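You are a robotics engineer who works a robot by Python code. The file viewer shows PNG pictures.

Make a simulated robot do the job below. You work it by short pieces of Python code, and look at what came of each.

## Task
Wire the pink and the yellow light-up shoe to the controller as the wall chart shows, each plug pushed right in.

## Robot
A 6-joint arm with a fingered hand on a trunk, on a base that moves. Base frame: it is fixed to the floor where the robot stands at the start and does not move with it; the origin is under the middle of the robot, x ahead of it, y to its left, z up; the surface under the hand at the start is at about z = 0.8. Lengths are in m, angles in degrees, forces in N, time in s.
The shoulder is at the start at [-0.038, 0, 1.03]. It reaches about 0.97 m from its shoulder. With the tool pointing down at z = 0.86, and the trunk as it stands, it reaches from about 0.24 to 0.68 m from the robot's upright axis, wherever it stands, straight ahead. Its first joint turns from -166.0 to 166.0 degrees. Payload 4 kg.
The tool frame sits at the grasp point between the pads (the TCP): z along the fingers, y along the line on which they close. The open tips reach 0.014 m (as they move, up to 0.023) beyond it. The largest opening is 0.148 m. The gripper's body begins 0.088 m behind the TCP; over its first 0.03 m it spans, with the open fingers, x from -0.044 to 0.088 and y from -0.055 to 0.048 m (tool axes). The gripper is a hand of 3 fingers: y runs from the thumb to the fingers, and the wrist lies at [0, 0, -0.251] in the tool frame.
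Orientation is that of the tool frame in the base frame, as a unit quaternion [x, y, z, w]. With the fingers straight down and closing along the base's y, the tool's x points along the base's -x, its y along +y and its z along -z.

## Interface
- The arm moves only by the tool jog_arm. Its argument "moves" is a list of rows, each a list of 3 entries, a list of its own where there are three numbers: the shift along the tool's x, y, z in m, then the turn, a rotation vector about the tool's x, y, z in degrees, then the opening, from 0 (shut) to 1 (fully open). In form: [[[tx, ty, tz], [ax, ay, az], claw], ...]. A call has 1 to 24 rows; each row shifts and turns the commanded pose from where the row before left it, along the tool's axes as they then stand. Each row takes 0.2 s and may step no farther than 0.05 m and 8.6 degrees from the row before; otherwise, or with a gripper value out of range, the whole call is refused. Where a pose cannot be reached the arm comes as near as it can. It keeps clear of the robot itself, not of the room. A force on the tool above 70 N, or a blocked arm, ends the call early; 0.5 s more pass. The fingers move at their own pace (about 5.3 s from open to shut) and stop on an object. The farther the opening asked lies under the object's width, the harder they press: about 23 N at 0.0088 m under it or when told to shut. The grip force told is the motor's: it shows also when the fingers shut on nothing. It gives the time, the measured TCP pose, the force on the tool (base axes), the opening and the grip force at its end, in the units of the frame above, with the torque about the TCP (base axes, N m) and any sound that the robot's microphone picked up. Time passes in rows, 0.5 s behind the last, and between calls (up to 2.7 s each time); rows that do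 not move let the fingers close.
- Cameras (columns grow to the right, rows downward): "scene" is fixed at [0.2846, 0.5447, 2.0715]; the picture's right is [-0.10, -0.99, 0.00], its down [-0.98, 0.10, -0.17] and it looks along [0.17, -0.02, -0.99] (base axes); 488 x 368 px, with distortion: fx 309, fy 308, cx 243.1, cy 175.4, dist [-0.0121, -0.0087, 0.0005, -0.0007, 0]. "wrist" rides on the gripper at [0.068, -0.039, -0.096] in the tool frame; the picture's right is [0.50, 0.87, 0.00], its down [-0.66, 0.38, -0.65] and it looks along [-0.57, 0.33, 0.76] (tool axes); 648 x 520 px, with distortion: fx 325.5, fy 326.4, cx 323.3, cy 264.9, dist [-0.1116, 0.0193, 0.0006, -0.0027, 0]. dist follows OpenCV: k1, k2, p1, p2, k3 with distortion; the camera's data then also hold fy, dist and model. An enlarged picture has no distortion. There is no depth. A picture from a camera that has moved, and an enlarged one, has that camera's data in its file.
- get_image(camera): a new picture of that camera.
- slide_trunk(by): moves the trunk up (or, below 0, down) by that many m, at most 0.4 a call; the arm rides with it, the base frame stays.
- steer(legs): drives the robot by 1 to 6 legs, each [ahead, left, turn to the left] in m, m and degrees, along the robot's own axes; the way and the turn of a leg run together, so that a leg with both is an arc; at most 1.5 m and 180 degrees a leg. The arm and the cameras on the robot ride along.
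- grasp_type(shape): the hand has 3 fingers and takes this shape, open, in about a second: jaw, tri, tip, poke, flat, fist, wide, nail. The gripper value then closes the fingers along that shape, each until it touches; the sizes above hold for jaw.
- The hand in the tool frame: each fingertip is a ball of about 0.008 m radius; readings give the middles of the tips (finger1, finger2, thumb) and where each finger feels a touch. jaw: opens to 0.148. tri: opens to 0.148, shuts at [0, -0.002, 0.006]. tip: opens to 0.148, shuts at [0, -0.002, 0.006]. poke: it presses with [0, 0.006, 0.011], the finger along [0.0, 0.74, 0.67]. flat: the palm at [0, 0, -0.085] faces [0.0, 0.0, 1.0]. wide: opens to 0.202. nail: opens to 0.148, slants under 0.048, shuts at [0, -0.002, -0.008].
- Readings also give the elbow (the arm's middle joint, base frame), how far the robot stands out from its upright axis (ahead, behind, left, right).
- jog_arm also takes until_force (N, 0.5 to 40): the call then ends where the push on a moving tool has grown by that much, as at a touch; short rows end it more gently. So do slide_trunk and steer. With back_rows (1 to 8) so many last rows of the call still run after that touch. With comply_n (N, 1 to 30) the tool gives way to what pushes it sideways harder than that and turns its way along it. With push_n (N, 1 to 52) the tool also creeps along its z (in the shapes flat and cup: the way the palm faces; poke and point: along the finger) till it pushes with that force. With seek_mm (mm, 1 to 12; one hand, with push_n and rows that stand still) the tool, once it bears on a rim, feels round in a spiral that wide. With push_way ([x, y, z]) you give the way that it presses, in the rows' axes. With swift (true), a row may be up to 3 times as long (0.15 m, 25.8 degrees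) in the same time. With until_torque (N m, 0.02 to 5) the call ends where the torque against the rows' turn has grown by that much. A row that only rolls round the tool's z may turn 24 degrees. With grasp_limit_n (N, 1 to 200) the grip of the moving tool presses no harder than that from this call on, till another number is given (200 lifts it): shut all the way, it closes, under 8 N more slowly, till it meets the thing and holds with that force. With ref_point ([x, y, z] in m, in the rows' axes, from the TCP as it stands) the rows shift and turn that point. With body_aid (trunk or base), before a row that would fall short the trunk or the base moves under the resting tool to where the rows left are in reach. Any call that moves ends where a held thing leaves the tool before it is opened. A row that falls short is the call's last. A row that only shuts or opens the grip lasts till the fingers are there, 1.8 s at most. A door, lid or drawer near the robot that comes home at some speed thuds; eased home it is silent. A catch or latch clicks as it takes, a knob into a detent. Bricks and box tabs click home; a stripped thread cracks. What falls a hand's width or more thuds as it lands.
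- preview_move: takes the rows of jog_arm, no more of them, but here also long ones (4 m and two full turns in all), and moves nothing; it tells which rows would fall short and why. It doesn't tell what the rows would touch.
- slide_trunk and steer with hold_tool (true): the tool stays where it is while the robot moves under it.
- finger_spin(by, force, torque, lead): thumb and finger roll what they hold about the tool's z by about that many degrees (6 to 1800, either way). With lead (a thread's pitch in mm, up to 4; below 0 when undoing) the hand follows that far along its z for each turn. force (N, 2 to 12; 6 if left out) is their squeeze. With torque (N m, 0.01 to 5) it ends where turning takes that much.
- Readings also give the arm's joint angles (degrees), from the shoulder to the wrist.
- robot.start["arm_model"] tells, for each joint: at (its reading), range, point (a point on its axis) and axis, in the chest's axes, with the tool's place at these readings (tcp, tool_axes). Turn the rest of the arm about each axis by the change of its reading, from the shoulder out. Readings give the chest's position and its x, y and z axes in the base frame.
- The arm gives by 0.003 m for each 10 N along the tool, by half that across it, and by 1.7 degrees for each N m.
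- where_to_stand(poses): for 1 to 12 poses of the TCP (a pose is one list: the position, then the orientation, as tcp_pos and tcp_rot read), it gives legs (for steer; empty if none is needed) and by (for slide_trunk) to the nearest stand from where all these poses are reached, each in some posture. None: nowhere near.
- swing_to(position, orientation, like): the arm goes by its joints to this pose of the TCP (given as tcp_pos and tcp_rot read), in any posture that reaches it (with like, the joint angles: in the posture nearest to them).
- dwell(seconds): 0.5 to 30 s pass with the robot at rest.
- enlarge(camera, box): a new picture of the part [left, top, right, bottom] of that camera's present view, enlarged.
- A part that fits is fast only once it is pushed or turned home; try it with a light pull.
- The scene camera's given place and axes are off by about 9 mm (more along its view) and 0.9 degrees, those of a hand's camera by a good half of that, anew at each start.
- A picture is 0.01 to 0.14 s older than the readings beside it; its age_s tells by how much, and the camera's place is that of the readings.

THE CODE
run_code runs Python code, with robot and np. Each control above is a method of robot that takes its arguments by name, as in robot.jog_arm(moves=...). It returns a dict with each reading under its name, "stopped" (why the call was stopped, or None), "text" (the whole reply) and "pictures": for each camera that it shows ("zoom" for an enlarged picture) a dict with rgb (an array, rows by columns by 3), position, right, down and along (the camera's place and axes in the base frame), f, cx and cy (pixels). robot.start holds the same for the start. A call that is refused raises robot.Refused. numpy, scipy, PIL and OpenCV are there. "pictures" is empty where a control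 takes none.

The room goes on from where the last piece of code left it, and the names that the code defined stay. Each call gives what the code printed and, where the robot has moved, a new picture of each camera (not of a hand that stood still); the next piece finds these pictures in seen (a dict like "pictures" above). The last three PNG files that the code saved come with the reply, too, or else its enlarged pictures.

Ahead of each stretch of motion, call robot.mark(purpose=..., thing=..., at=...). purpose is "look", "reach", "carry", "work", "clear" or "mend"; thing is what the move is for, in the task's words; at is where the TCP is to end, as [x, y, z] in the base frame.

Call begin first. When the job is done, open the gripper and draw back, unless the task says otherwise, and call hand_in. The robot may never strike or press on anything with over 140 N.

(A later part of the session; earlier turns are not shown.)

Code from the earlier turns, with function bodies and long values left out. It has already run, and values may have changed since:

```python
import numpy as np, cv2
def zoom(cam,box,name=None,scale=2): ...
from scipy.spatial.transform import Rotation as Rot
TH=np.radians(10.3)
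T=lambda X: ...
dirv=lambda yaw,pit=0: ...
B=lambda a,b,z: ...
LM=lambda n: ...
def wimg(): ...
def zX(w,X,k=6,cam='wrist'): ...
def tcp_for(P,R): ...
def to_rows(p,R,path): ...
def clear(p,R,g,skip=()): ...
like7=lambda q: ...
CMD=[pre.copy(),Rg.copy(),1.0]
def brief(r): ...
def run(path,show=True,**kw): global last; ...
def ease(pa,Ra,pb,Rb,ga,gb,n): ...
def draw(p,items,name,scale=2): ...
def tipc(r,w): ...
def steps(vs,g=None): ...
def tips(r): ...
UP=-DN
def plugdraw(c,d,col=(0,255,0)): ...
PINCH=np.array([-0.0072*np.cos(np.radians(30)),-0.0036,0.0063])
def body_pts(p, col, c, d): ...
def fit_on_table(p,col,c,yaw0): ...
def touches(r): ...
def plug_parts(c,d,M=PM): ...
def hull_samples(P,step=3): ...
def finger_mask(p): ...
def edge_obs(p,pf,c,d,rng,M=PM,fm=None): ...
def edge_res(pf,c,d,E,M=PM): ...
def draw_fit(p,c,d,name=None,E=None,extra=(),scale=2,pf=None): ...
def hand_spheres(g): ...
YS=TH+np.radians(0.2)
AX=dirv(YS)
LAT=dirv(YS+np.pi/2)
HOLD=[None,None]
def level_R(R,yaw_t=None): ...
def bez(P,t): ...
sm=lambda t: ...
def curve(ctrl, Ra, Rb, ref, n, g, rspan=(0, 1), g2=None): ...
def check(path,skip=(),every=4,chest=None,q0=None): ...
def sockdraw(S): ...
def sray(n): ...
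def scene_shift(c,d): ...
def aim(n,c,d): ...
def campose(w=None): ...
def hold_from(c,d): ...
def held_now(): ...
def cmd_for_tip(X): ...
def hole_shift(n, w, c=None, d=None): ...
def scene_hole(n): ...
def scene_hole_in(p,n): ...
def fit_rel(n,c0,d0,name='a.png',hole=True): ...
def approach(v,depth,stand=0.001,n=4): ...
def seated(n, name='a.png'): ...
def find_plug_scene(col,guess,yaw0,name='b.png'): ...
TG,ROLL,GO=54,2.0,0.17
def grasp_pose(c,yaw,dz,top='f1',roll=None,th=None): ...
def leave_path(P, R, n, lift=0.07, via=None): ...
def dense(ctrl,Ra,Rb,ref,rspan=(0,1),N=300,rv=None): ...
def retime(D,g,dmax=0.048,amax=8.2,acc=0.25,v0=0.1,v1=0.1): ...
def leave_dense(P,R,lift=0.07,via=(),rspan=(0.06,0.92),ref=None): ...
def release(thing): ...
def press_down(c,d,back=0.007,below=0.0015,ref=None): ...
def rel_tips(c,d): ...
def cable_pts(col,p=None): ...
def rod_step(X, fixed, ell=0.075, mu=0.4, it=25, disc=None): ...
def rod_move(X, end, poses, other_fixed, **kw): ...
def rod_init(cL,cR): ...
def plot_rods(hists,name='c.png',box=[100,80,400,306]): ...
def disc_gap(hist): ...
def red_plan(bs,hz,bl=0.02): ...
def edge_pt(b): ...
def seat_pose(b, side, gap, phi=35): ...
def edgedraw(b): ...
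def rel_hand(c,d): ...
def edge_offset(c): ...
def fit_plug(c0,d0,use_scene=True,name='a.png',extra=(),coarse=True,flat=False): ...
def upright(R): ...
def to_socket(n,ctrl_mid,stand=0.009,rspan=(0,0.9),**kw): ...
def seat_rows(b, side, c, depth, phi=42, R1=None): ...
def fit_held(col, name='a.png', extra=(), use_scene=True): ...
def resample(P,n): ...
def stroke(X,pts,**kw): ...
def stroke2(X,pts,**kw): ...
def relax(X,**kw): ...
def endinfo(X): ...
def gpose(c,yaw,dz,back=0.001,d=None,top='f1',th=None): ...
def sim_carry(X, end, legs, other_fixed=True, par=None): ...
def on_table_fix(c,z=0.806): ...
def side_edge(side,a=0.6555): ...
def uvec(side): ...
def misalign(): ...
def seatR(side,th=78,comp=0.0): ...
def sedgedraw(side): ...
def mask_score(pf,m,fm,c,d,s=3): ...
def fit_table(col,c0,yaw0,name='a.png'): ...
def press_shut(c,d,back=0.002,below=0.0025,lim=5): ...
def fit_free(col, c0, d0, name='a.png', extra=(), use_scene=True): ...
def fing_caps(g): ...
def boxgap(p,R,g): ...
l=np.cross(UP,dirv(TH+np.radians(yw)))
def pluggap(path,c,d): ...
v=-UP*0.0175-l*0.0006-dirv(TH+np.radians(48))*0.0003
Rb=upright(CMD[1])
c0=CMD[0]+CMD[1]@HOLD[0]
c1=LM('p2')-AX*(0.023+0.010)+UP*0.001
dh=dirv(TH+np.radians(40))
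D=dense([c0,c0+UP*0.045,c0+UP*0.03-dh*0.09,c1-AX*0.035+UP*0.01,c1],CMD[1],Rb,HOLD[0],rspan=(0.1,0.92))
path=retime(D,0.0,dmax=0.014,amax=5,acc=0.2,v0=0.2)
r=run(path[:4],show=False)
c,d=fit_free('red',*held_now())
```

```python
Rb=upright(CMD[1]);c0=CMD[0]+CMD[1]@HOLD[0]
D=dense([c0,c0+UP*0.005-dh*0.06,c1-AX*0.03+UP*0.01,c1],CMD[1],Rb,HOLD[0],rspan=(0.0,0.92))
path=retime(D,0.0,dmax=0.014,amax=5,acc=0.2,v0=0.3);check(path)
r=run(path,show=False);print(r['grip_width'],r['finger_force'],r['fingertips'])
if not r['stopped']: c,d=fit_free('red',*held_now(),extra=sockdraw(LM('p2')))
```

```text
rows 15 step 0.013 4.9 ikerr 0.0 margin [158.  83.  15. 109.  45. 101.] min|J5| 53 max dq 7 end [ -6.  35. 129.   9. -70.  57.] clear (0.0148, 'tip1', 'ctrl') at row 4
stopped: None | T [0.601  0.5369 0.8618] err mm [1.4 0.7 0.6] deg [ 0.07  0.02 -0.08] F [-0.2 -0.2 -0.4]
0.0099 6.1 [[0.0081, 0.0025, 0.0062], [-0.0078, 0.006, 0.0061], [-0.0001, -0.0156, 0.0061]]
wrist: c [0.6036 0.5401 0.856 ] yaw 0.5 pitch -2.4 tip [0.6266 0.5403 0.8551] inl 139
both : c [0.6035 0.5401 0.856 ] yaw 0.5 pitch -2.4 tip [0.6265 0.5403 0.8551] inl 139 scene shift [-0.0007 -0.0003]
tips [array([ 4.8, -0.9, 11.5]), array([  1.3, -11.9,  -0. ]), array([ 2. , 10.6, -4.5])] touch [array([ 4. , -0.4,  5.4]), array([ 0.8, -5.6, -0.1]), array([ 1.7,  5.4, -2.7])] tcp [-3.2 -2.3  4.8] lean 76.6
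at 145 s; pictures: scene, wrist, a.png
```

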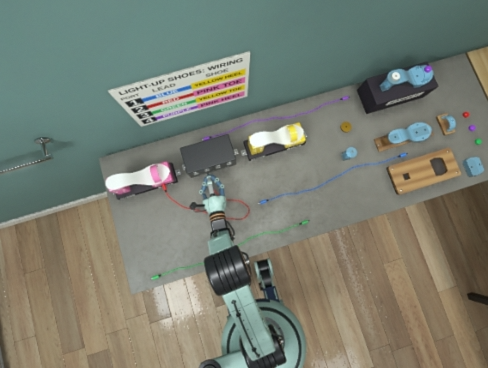

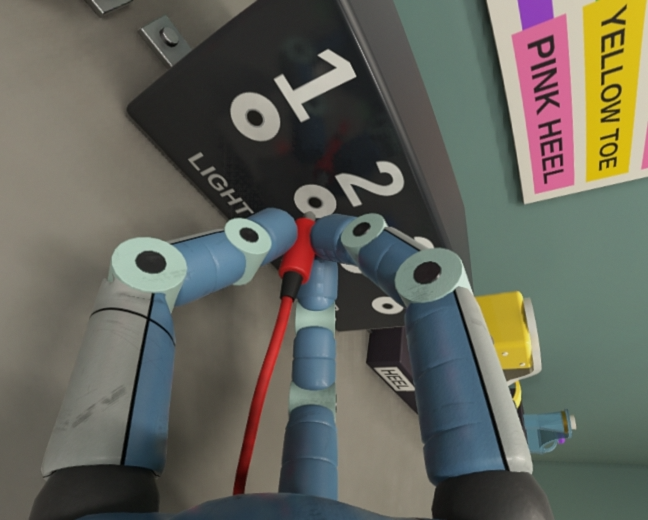

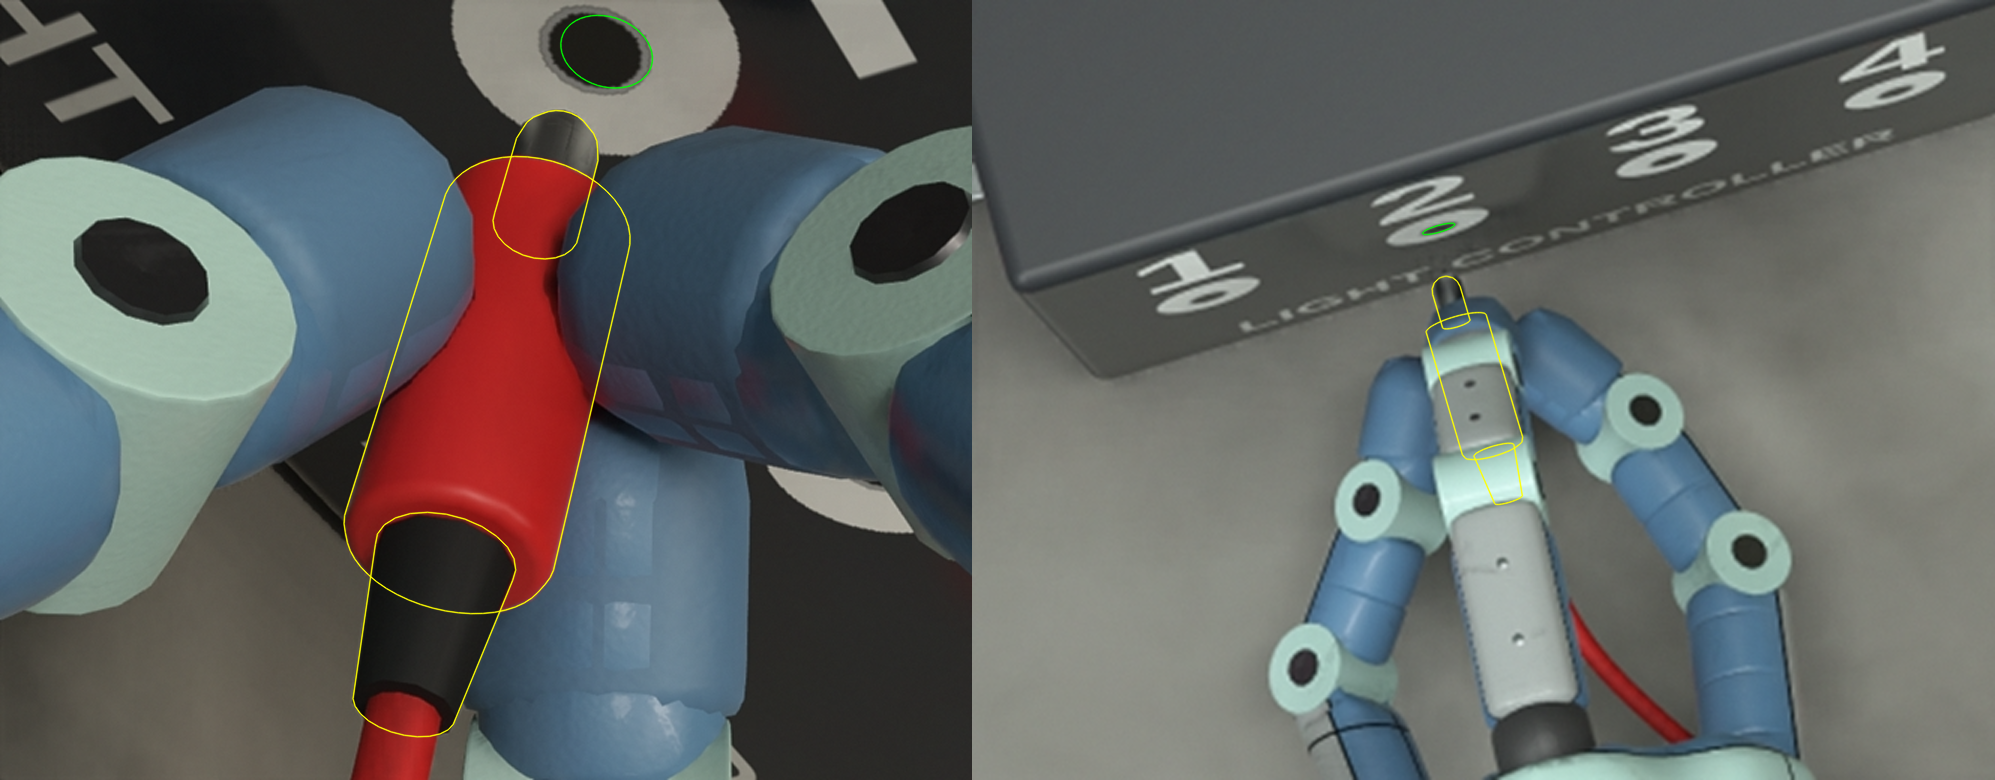

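```python
v,d=fit_rel('p2',c,d)
```

```text
wrist: c [0.6034 0.5402 0.8562] yaw 0.5 pitch -2.4 tip [0.6263 0.5405 0.8552] inl 137
hole whole [-0.2  0.5 -0.6] ss [ 0.1 -0.1  0. ] los -3.6 scene inl 28 | socket-tip mm (fwd,left,up) [6.1 0.4 1. ] yaw 0.4 pitch -2.3
at 145 s; pictures: a.png
```

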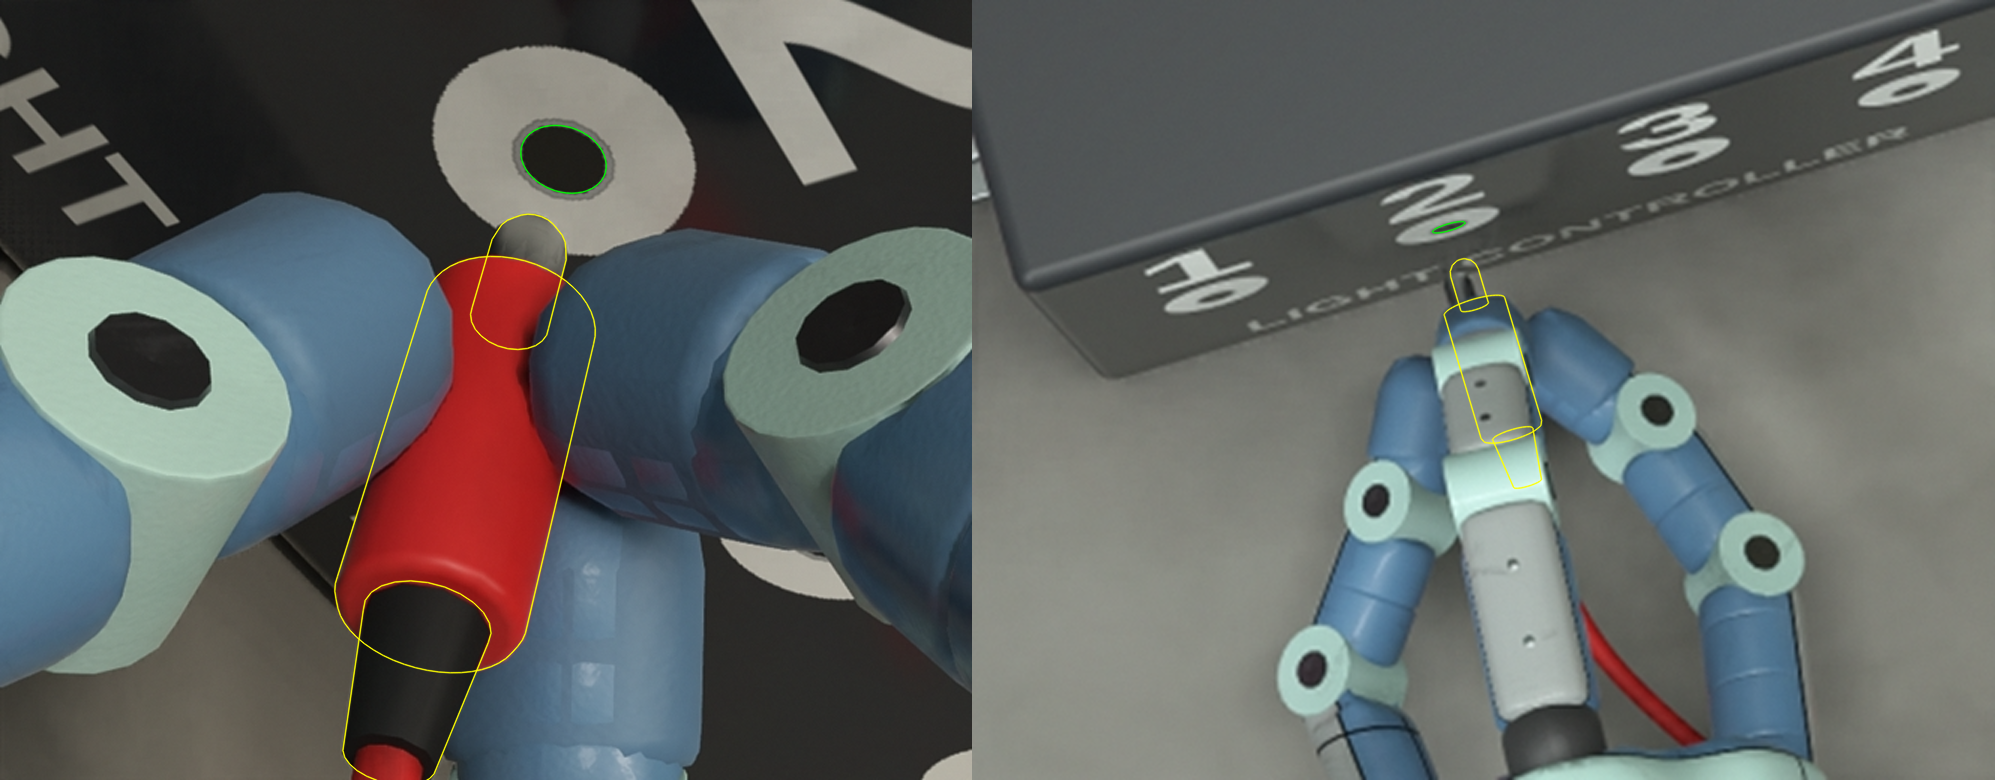

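```python
def rel2(n,col,c0=None,d0=None,hole=True):
    if c0 is None: c0,d0=held_now()
    c,d=fit_free(col,c0,d0,extra=sockdraw(LM(n)),use_scene=False)
    sw,how=hole_shift(n,wimg(),c,d) if hole else (np.zeros(3),'none')
    v=LM(n)+sw-(c+d*0.023);print(how,(T(sw)*1000).round(1),'socket-tip mm',(np.array([v@AX,v@LAT,v[2]])*1000).round(1),'yaw %.1f pitch %.1f'%(np.degrees(np.arctan2(d[1],d[0])-YS),np.degrees(np.arcsin(d[2]))))
    return v,c,d
v,c,d=rel2('p2','red',B(0.6035,0.5401,0.856),d)
```

```text
wrist: c [0.6036 0.5401 0.856 ] yaw 0.5 pitch -2.4 tip [0.6266 0.5403 0.855 ] inl 136
tips [array([ 4.8, -0.9, 11.5]), array([  1.2, -11.8,  -0. ]), array([ 2. , 10.7, -4.4])] touch [array([ 4. , -0.4,  5.5]), array([ 0.8, -5.6, -0. ]), array([ 1.7,  5.4, -2.7])] tcp [-3.2 -2.3  4.8] lean 76.7
whole [-0.1  0.5 -0.6] socket-tip mm [ 8.8 -1.4 -0.8] yaw 0.3 pitch -2.4
at 145 s; pictures: a.png
```

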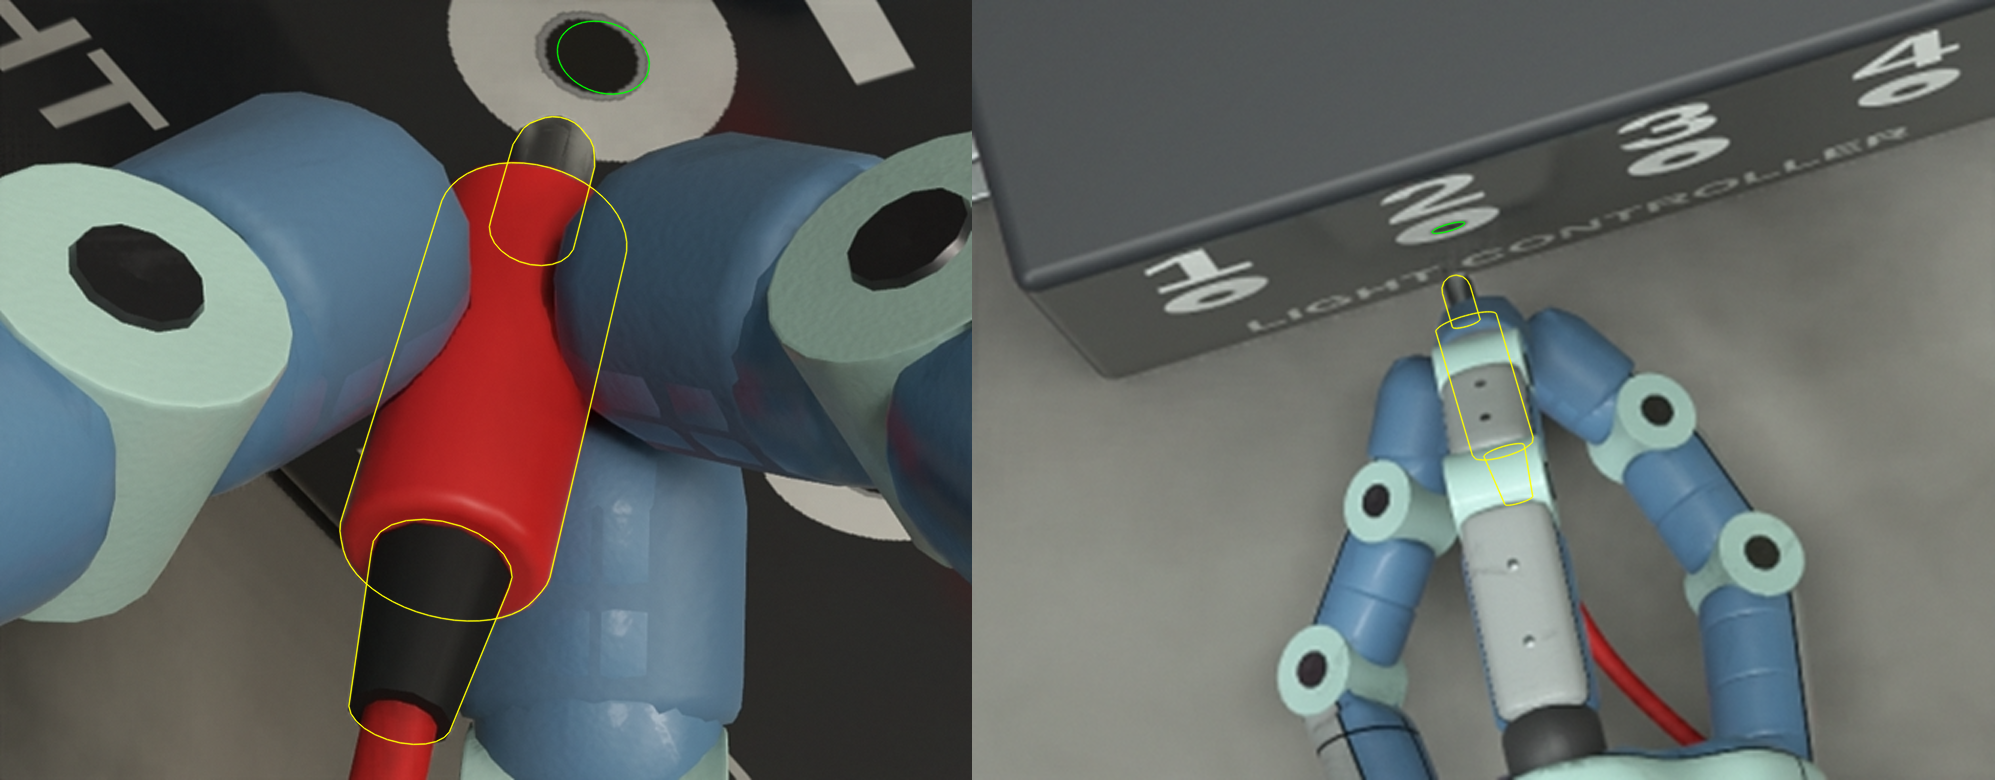

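```python
robot.mark(purpose='work',thing='red plug into port 2',at=[float(x) for x in LM('p2')-AX*0.016+UP*0.005])
path=approach(v+LAT*0.0001,0.003)
r=run(path,show=False);print(r['grip_width'],r['finger_force'],r['fingertips'])
v,c,d=rel2('p2','red',hole=False)
```

```text
stopped: None | T [0.6102 0.5358 0.8592] err mm [-0.9  0.8 -0.1] deg [-0.15 -0.12  0.23] F [-0.6  0.  -0.3]
0.0099 5.9 [[0.0077, 0.0034, 0.0062], [-0.0078, 0.006, 0.0061], [-0.0001, -0.0156, 0.0061]]
wrist: c [0.6168 0.5362 0.8533] yaw 4.9 pitch 4.6 tip [0.6396 0.5381 0.8552] inl 104
tips [array([ 3.6,  0.7, 13.9]), array([-1.5, -9.2,  2.7]), array([ 0.5, 13.1, -2.2])] touch [array([2.4, 0.7, 7.1]), array([-2.1, -3.7,  3.1]), array([-0. ,  7.5,  0.3])] tcp [-4.9  0.7  7.7] lean 70.9
none [0. 0. 0.] socket-tip mm [-4.1  0.3 -0.3] yaw 4.7 pitch 4.6
at 147 s; pictures: scene, wrist, a.png
```

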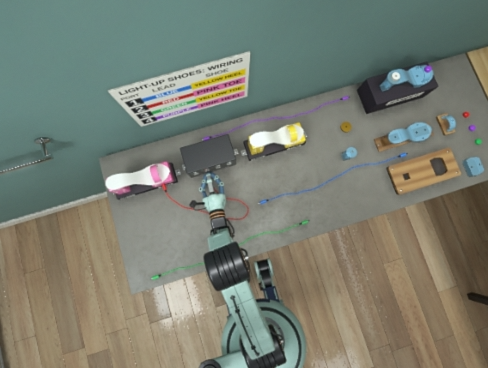

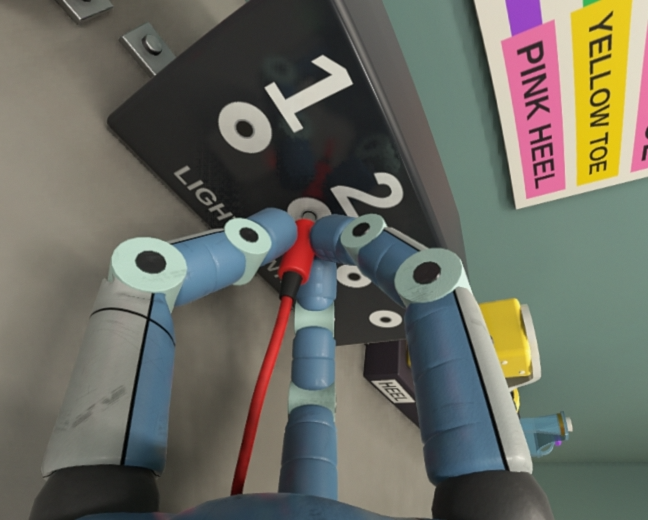

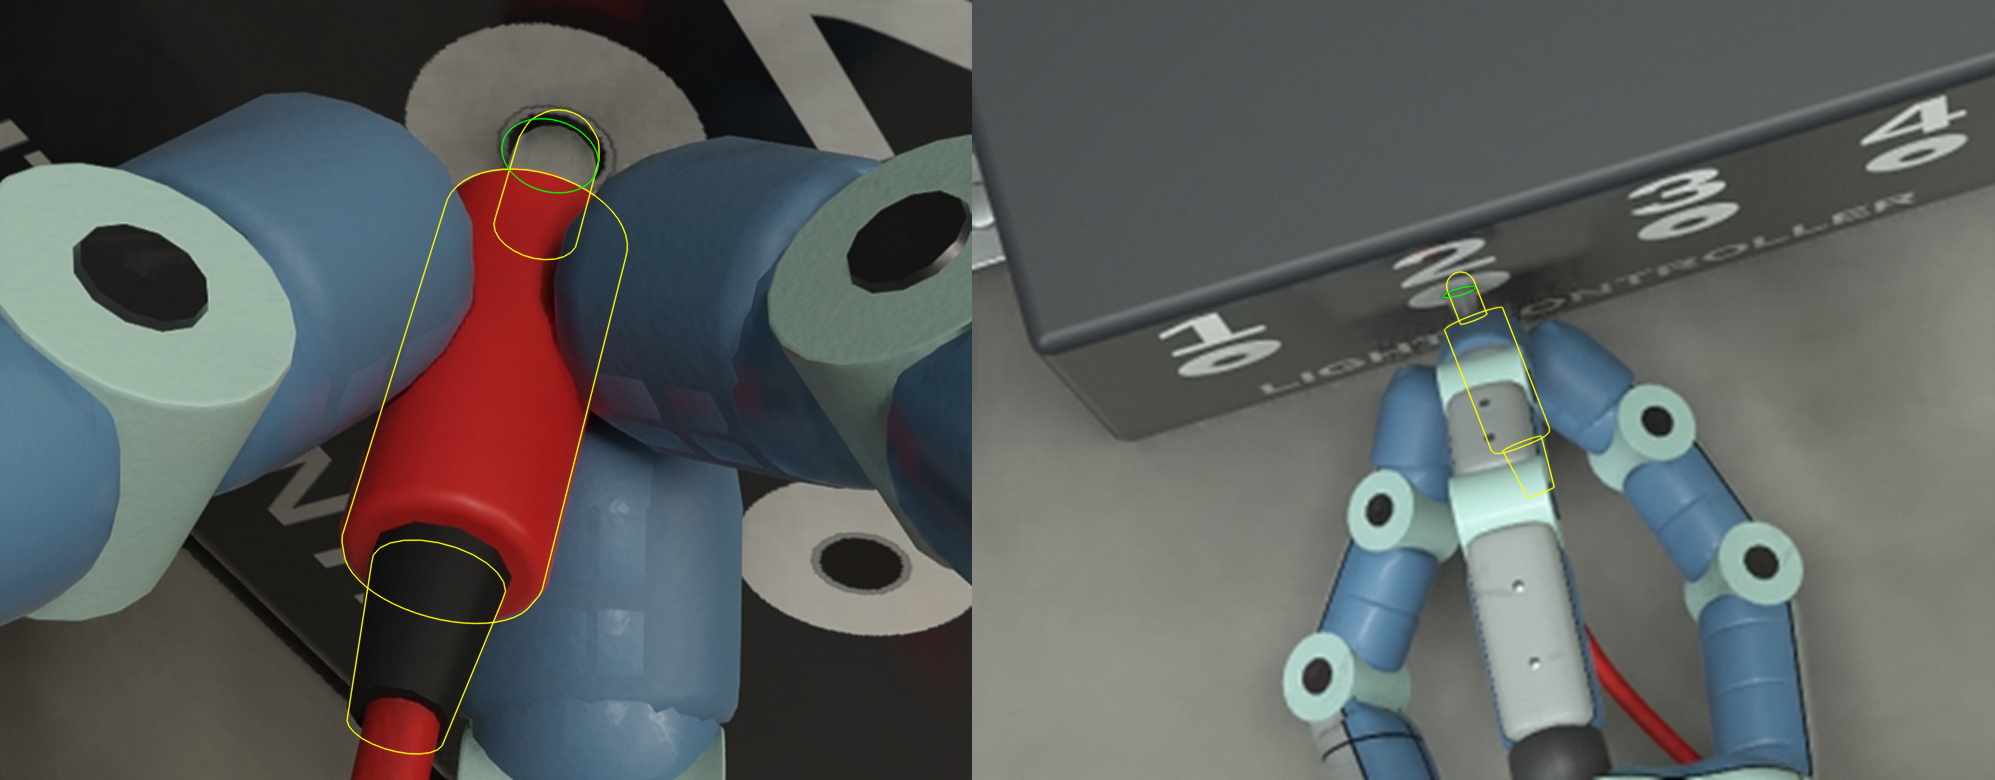

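```python
def heard(r): return [l for l in r['text'].splitlines() if l.startswith('heard')]
r=run(steps([AX*0.0005,AX*0.0007,AX*0.001]+[AX*0.0015]*7+[AX*0.0005]),show=False,grasp_limit_n=15);print(r['grip_width'],r['finger_force'],r['fingertips'],heard(r),touches(r))
seated('p2')
```

```text
stopped: None | T [0.6209 0.5364 0.8596] err mm [-3.4  1.3  0.3] deg [-0.15 -0.12  0.23] F [-9.4  0.2  0.9]
0.012 15.3 [[0.0071, 0.003, 0.0035], [-0.0064, 0.0065, 0.0052], [-0.0006, -0.0134, 0.004]] ['heard: snap'] [array([0.6277, 0.537 , 0.8605]), array([0.6258, 0.5323, 0.855 ]), array([0.6252, 0.5445, 0.8524])]
p2 gap mm -0.7 yaw 5.7 lat 0.1 inl 14
at 149 s; pictures: scene, wrist, a.png
```

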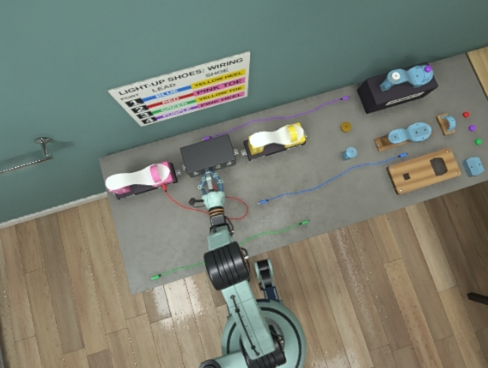

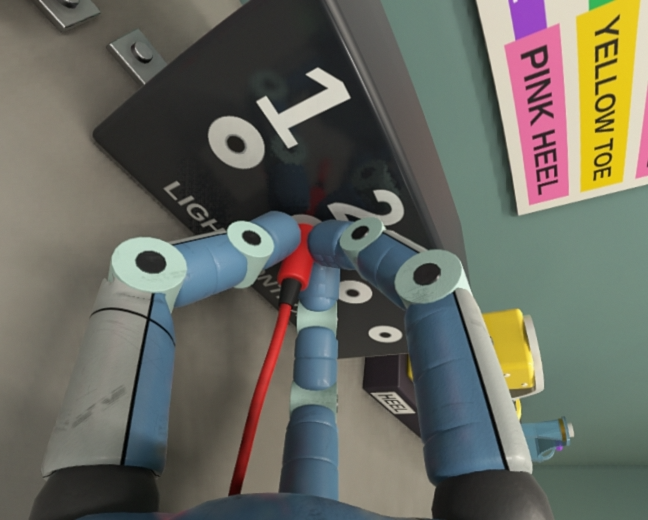

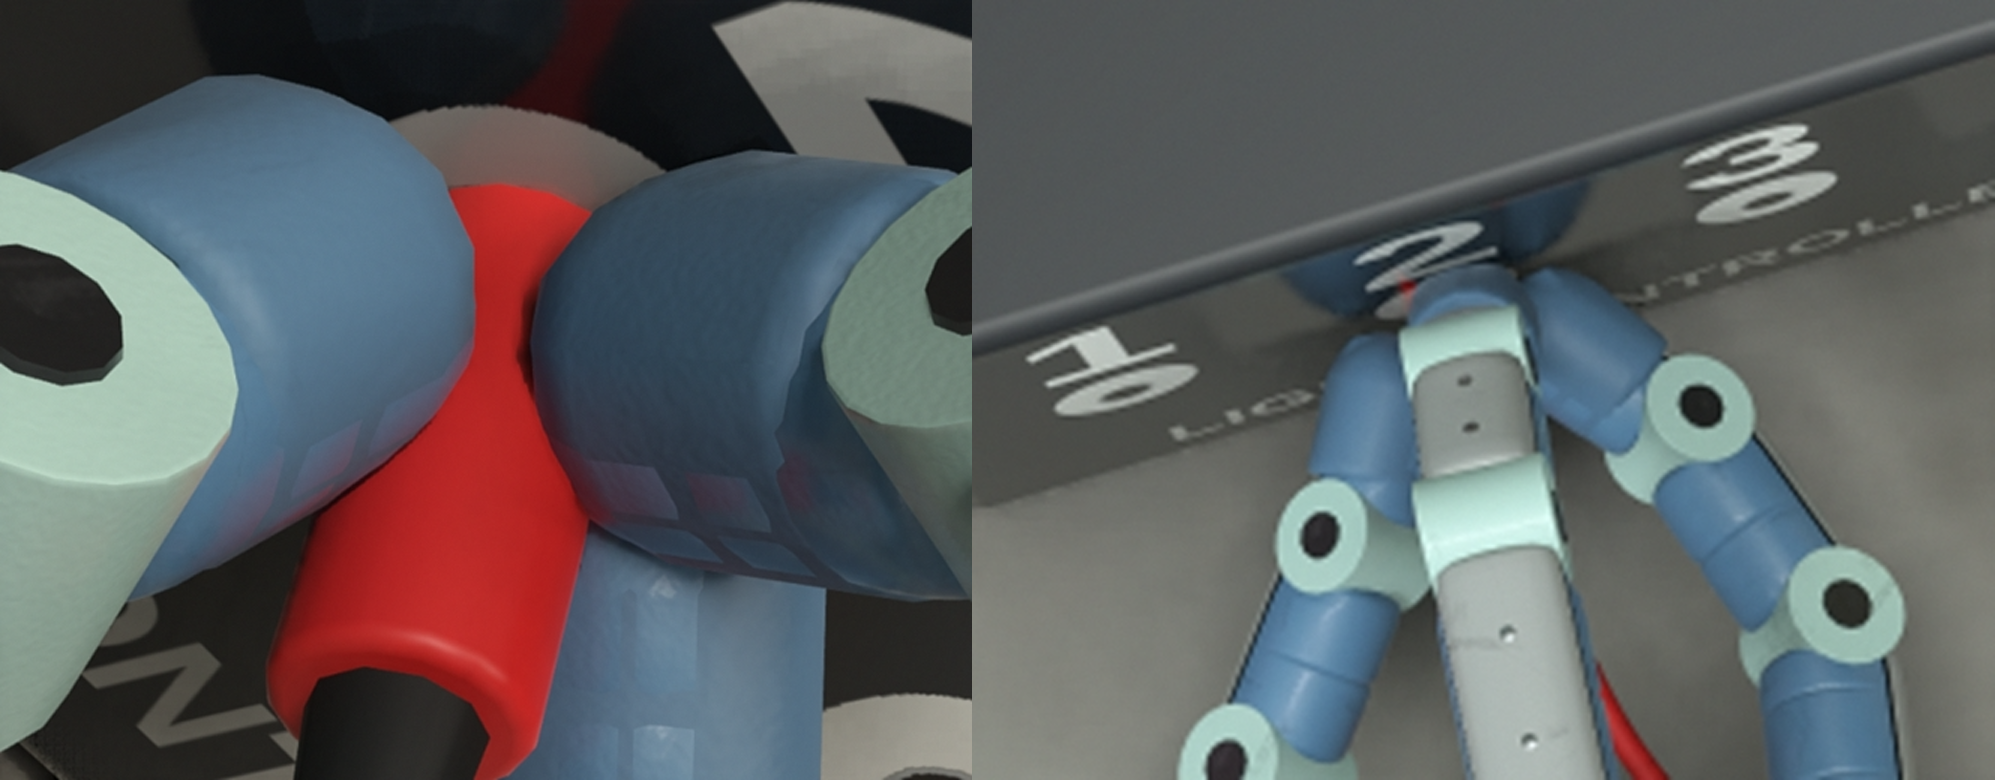

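```python
r=run(steps([-AX*0.002,-AX*0.0025,-AX*0.0015,-AX*0.0005,AX*0,AX*0]),show=False);print(T(r['mean force']),r['finger_force'],heard(r),touches(r))
```

```text
stopped: None | T [0.6196 0.5363 0.8602] err mm [1.7 1.2 0.9] deg [-0.17 -0.19  0.26] F [2.6 0.9 1.3]
[2.4185 0.3329 1.42  ] 15.0 [] [array([0.6255, 0.5368, 0.8605]), array([0.6232, 0.532 , 0.8555]), array([0.6239, 0.5436, 0.8537])]
at 150 s; pictures: scene, wrist
```

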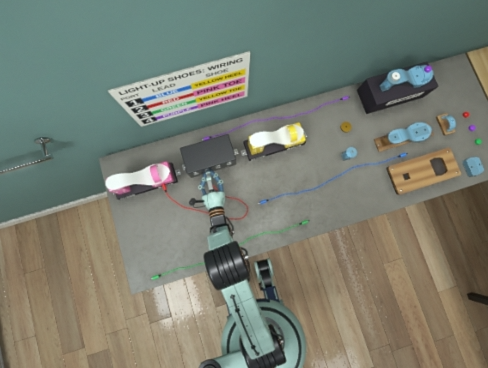

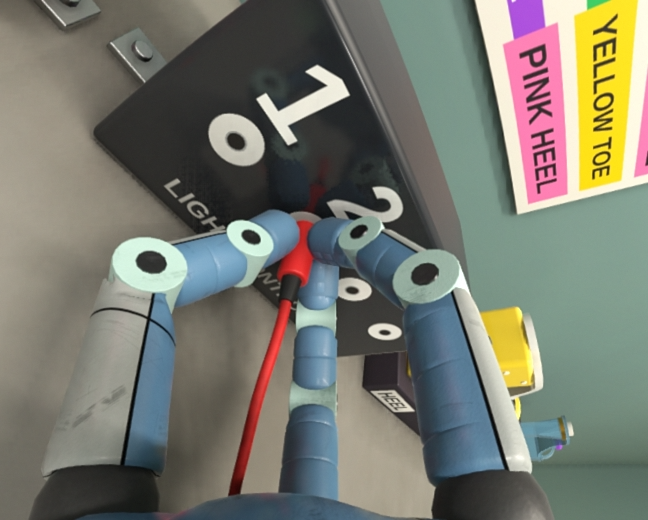

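```python
release('red plug in port 2')
cb,yb=find_plug_scene('blue',B(0.453,0.35,0.806),TH+np.radians(90),None)
_=zoom('scene',[150,120,370,285],'a.png')
```

```text
stopped: None | T [0.6158 0.5353 0.8593] err mm [-0.2  0.2 -0. ] deg [-0.17 -0.19  0.26] F [-2.7  0.3 -0.2]
0.0253 0.0 [array([0.636 , 0.5393, 0.8755]), None, None]
blue [0.4539 0.3543 0.8063] 91.7 0.0262 0.0059 0.42
at 152 s; pictures: scene, wrist, a.png
```

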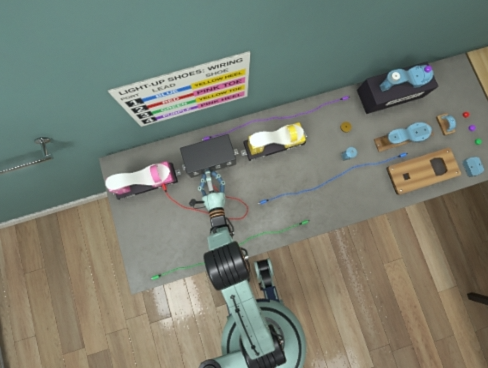

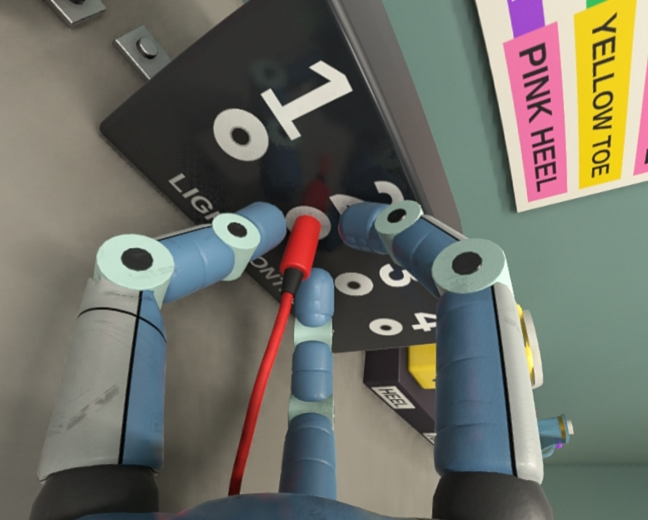

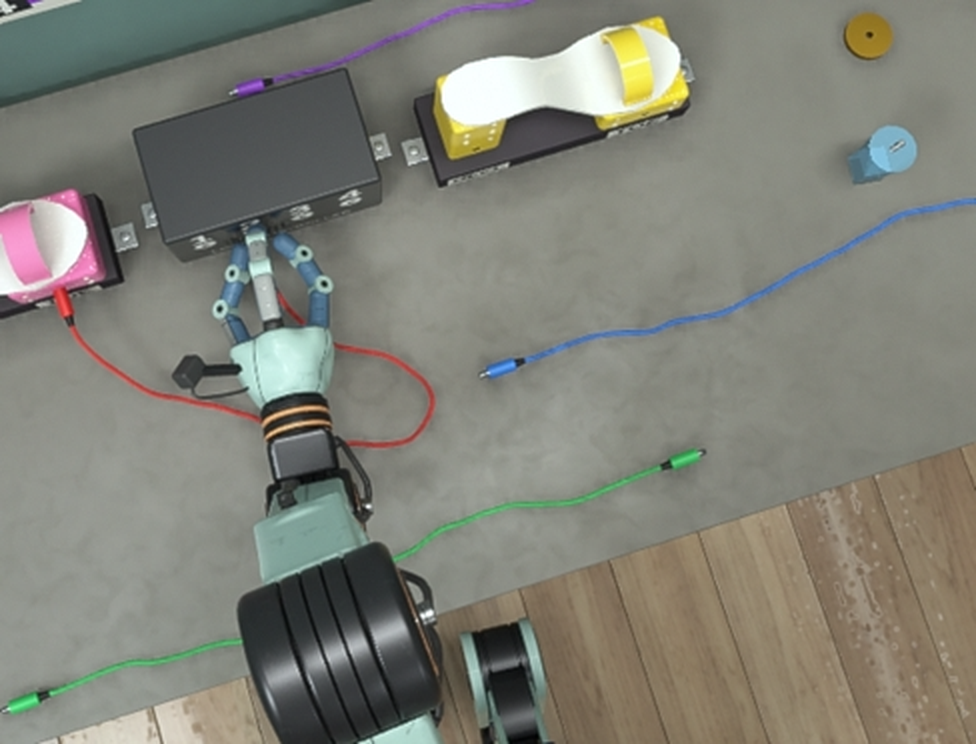

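```python
P,R=gpose(cb,yb,0.013,back=0.003)
D=leave_dense(P,R,lift=0.045,rspan=(0.04,0.92))
path=retime(D,GO,dmax=0.04);Q=check(path)
robot.mark(purpose='reach',thing='blue lead, left plug',at=[float(x) for x in path[-1][0]-UP*0.013])
r=run(path,show=False)
c,d=fit_table('blue',cb,yb)
seated('p2',None);seated('Ptoe',None)
_=zoom('scene',[150,140,290,245],'b.png')
```

```text
rows 18 step 0.025 8.0 ikerr 0.0 margin [126.  67.  11.  28.  21.  80.] min|J5| 67 max dq 17 end [  38.   51.   77. -136.  -93.   90.] clear (0.0044, 'tip0', 'ctrl') at row 0
stopped: None | T [0.4544 0.3505 0.8316] err mm [0.  0.7 0.8] deg [ 0.04 -0.01  0.18] F [ 0.1 -1.  -0.5]
wrist: c [0.4543 0.3558 0.8051] yaw 92.1 pitch 0.0 tip [0.4534 0.3788 0.8051] inl 199
both : c [0.4536 0.3551 0.8061] yaw 91.5 pitch -0.4 tip [0.453  0.3781 0.806 ] inl 178 scene shift [ 0.0003 -0.0003]
tips rel plug mm (fwd,left,up) [array([12.2, -3. , 39.5]), array([ -4.1, -19.7,  12. ]), array([-4.4, 16.2, 13.1])]
touch rel plug []
p2 gap mm 0.0 yaw 1.7 lat -0.2 inl 96
Ptoe gap mm 0.3 yaw 3.8 lat -0.5 inl 99
at 156 s; pictures: scene, wrist, a.png, b.png
```

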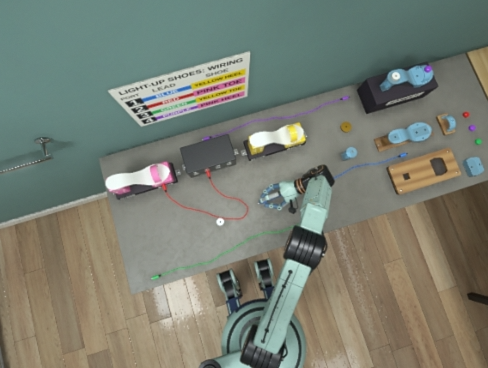

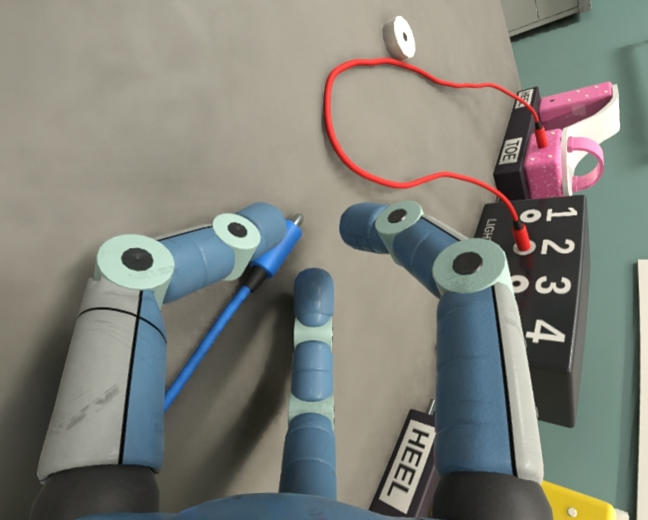

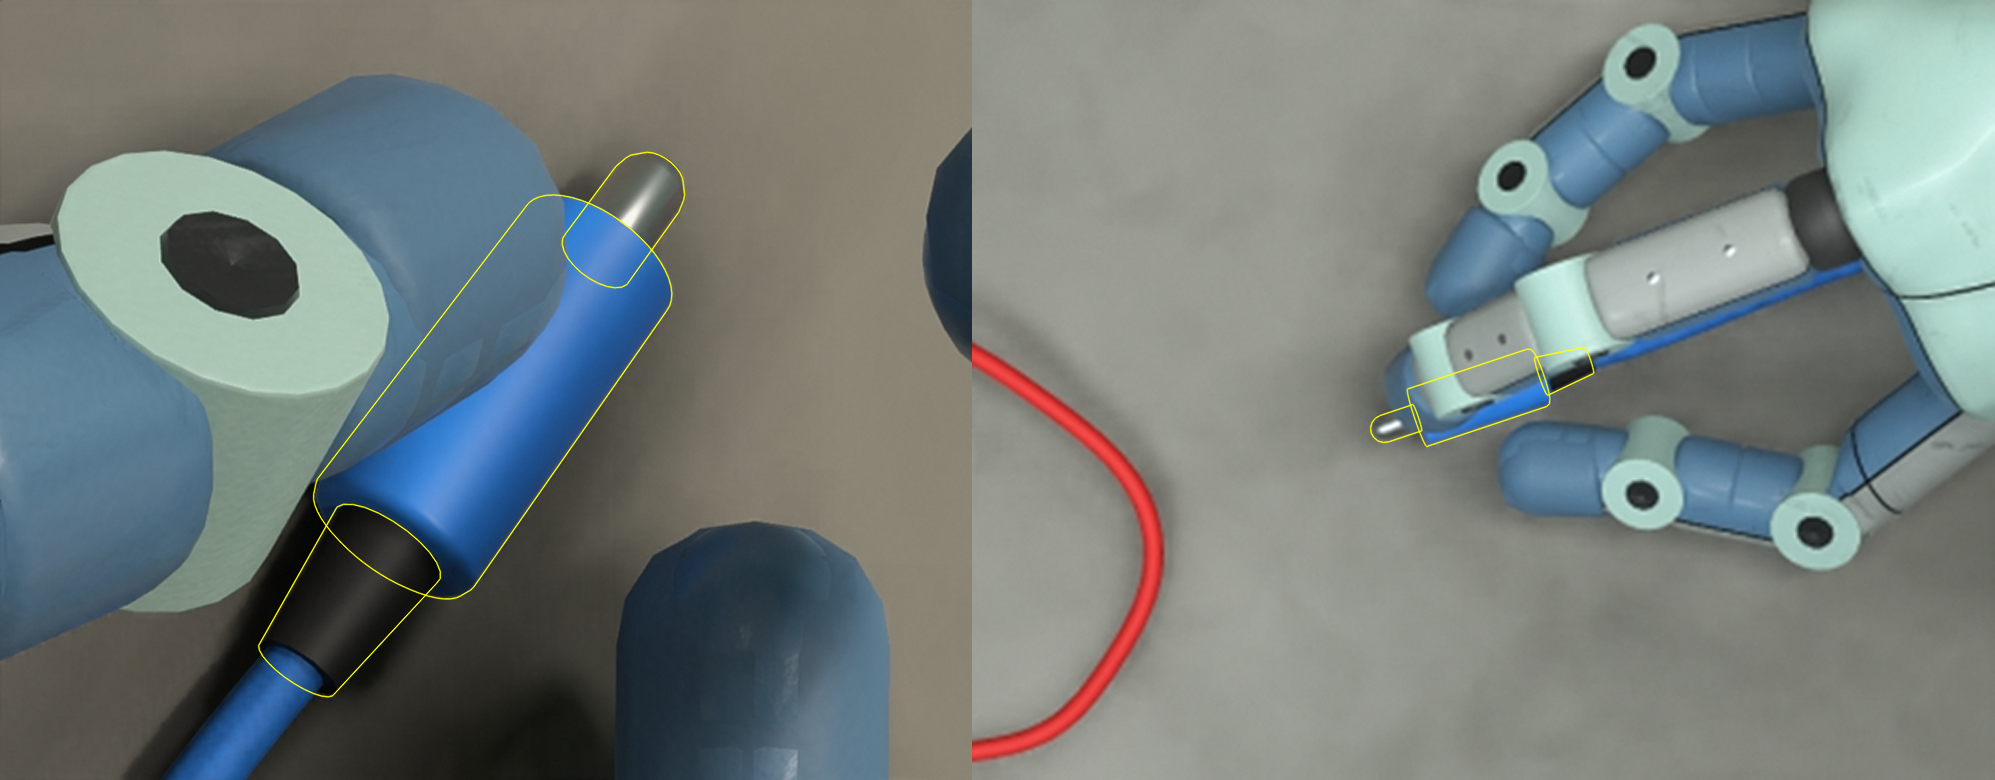

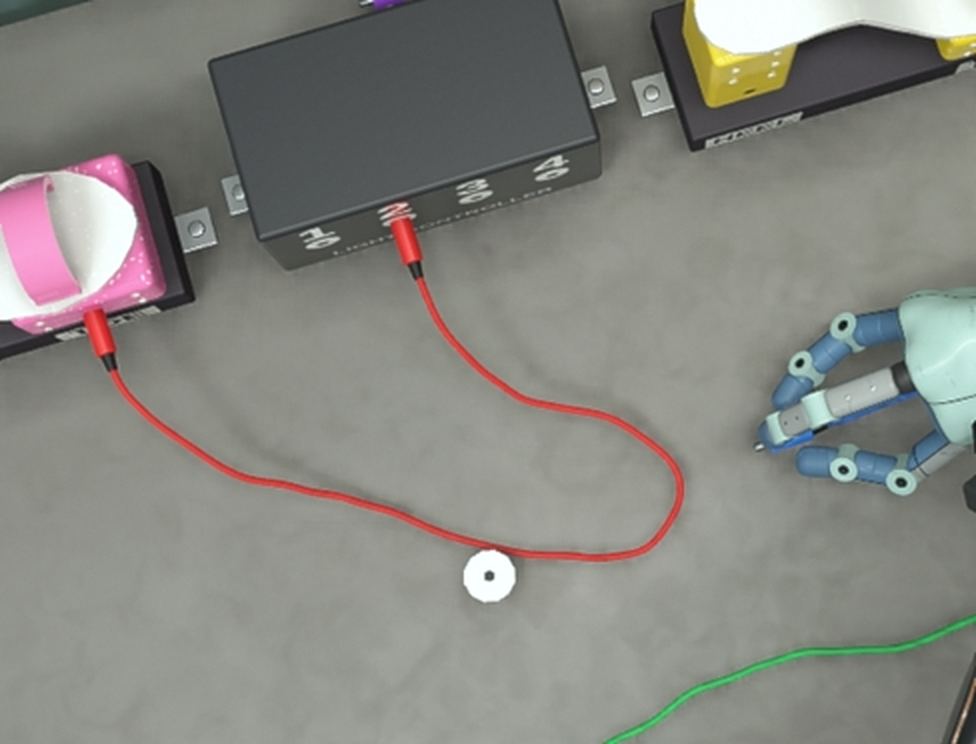

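```python
def press_shut(c,d,back=0.003,below=0.0025,lim=6,g=0.05):
    pc,Rc=campose();dh=np.r_[d[:2],0];dh/=np.linalg.norm(dh)
    dy=np.arctan2(dh[1],dh[0])-np.arctan2(Rc[1,2],Rc[0,2])+np.radians(0.55*ROLL);dy=(dy+np.pi)%(2*np.pi)-np.pi
    tgt=c-dh*back;tgt[2]=0.5*(c[2]+0.8063)-below;v=tgt-(pc+Rc@PINCH);print('move',T(v),'turn %.1f'%np.degrees(dy))
    hv=np.r_[v[:2],0];w_=np.cumsum([.17,.27,.26,.19,.11]);hw=np.cumsum([.6,.35,.05,0,0]);P0=CMD[0]+CMD[1]@PINCH;path=[]
    for a,b in zip(hw,w_):
        R=Rot.from_euler('z',dy*a).as_matrix()@CMD[1];path.append((P0+hv*a+UP*v[2]*b-R@PINCH,R,CMD[2]))
    path+=[path[-1]]+[(path[-1][0],path[-1][1],g)]*5
    r=run(path,show=False,grasp_limit_n=lim)
    print(r['grip_width'],r['finger_force'],T(r['mean force']),r['fingertips'],tips(r))
press_shut(c,d)
c,d=fit_table('blue',c,np.arctan2(d[1],d[0]));rel_hand(c,d);hold_from(c,d)
```

```text
move [-0.0013 -0.0005 -0.0177] turn -0.5
stopped: None | T [0.4529 0.3482 0.8159] err mm [-0.2 -1.   2.8] deg [0.17 0.1  0.09] F [-2.4 -1.4  8. ]
0.0138 6.0 [-1.9731 -0.5663 10.13  ] [[0.006, 0.0031, 0.002], [-0.0091, 0.0087, 0.0052], [0.0003, -0.012, 0.0036]] [[0.4526 0.3535 0.8206]
 [0.4647 0.3511 0.8097]
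 [0.4421 0.348  0.8095]]
wrist: c [0.4516 0.3545 0.8077] yaw 94.2 pitch -0.0 tip [0.4499 0.3774 0.8077] inl 127
both : c [0.4516 0.3545 0.8077] yaw 94.1 pitch -0.1 tip [0.4499 0.3774 0.8077] inl 123 scene shift [ 0.0014 -0.0002]
tips rel plug mm (fwd,left,up) [array([ 0.3,  0.3, 12.5]), array([ -2.9, -11.6,   1.6]), array([-4.4, 11.2,  1.4])]
touch rel plug [array([ 0.7, -1.6,  5.1]), array([-3.3, -6.8,  0. ]), array([-0.8,  6.5, -4.8])]
tips [array([ 0.3,  1.1, 12.4]), array([ -2.9, -11.5,   2.3]), array([-4.4, 11.2,  0.6])] touch [array([ 0.7, -1.3,  5.2]), array([-3.3, -6.8,  0.5]), array([-0.8,  6.2, -5.2])] tcp [-5.   0.9  7.7] lean 58.3
at 159 s; pictures: scene, wrist, a.png
```

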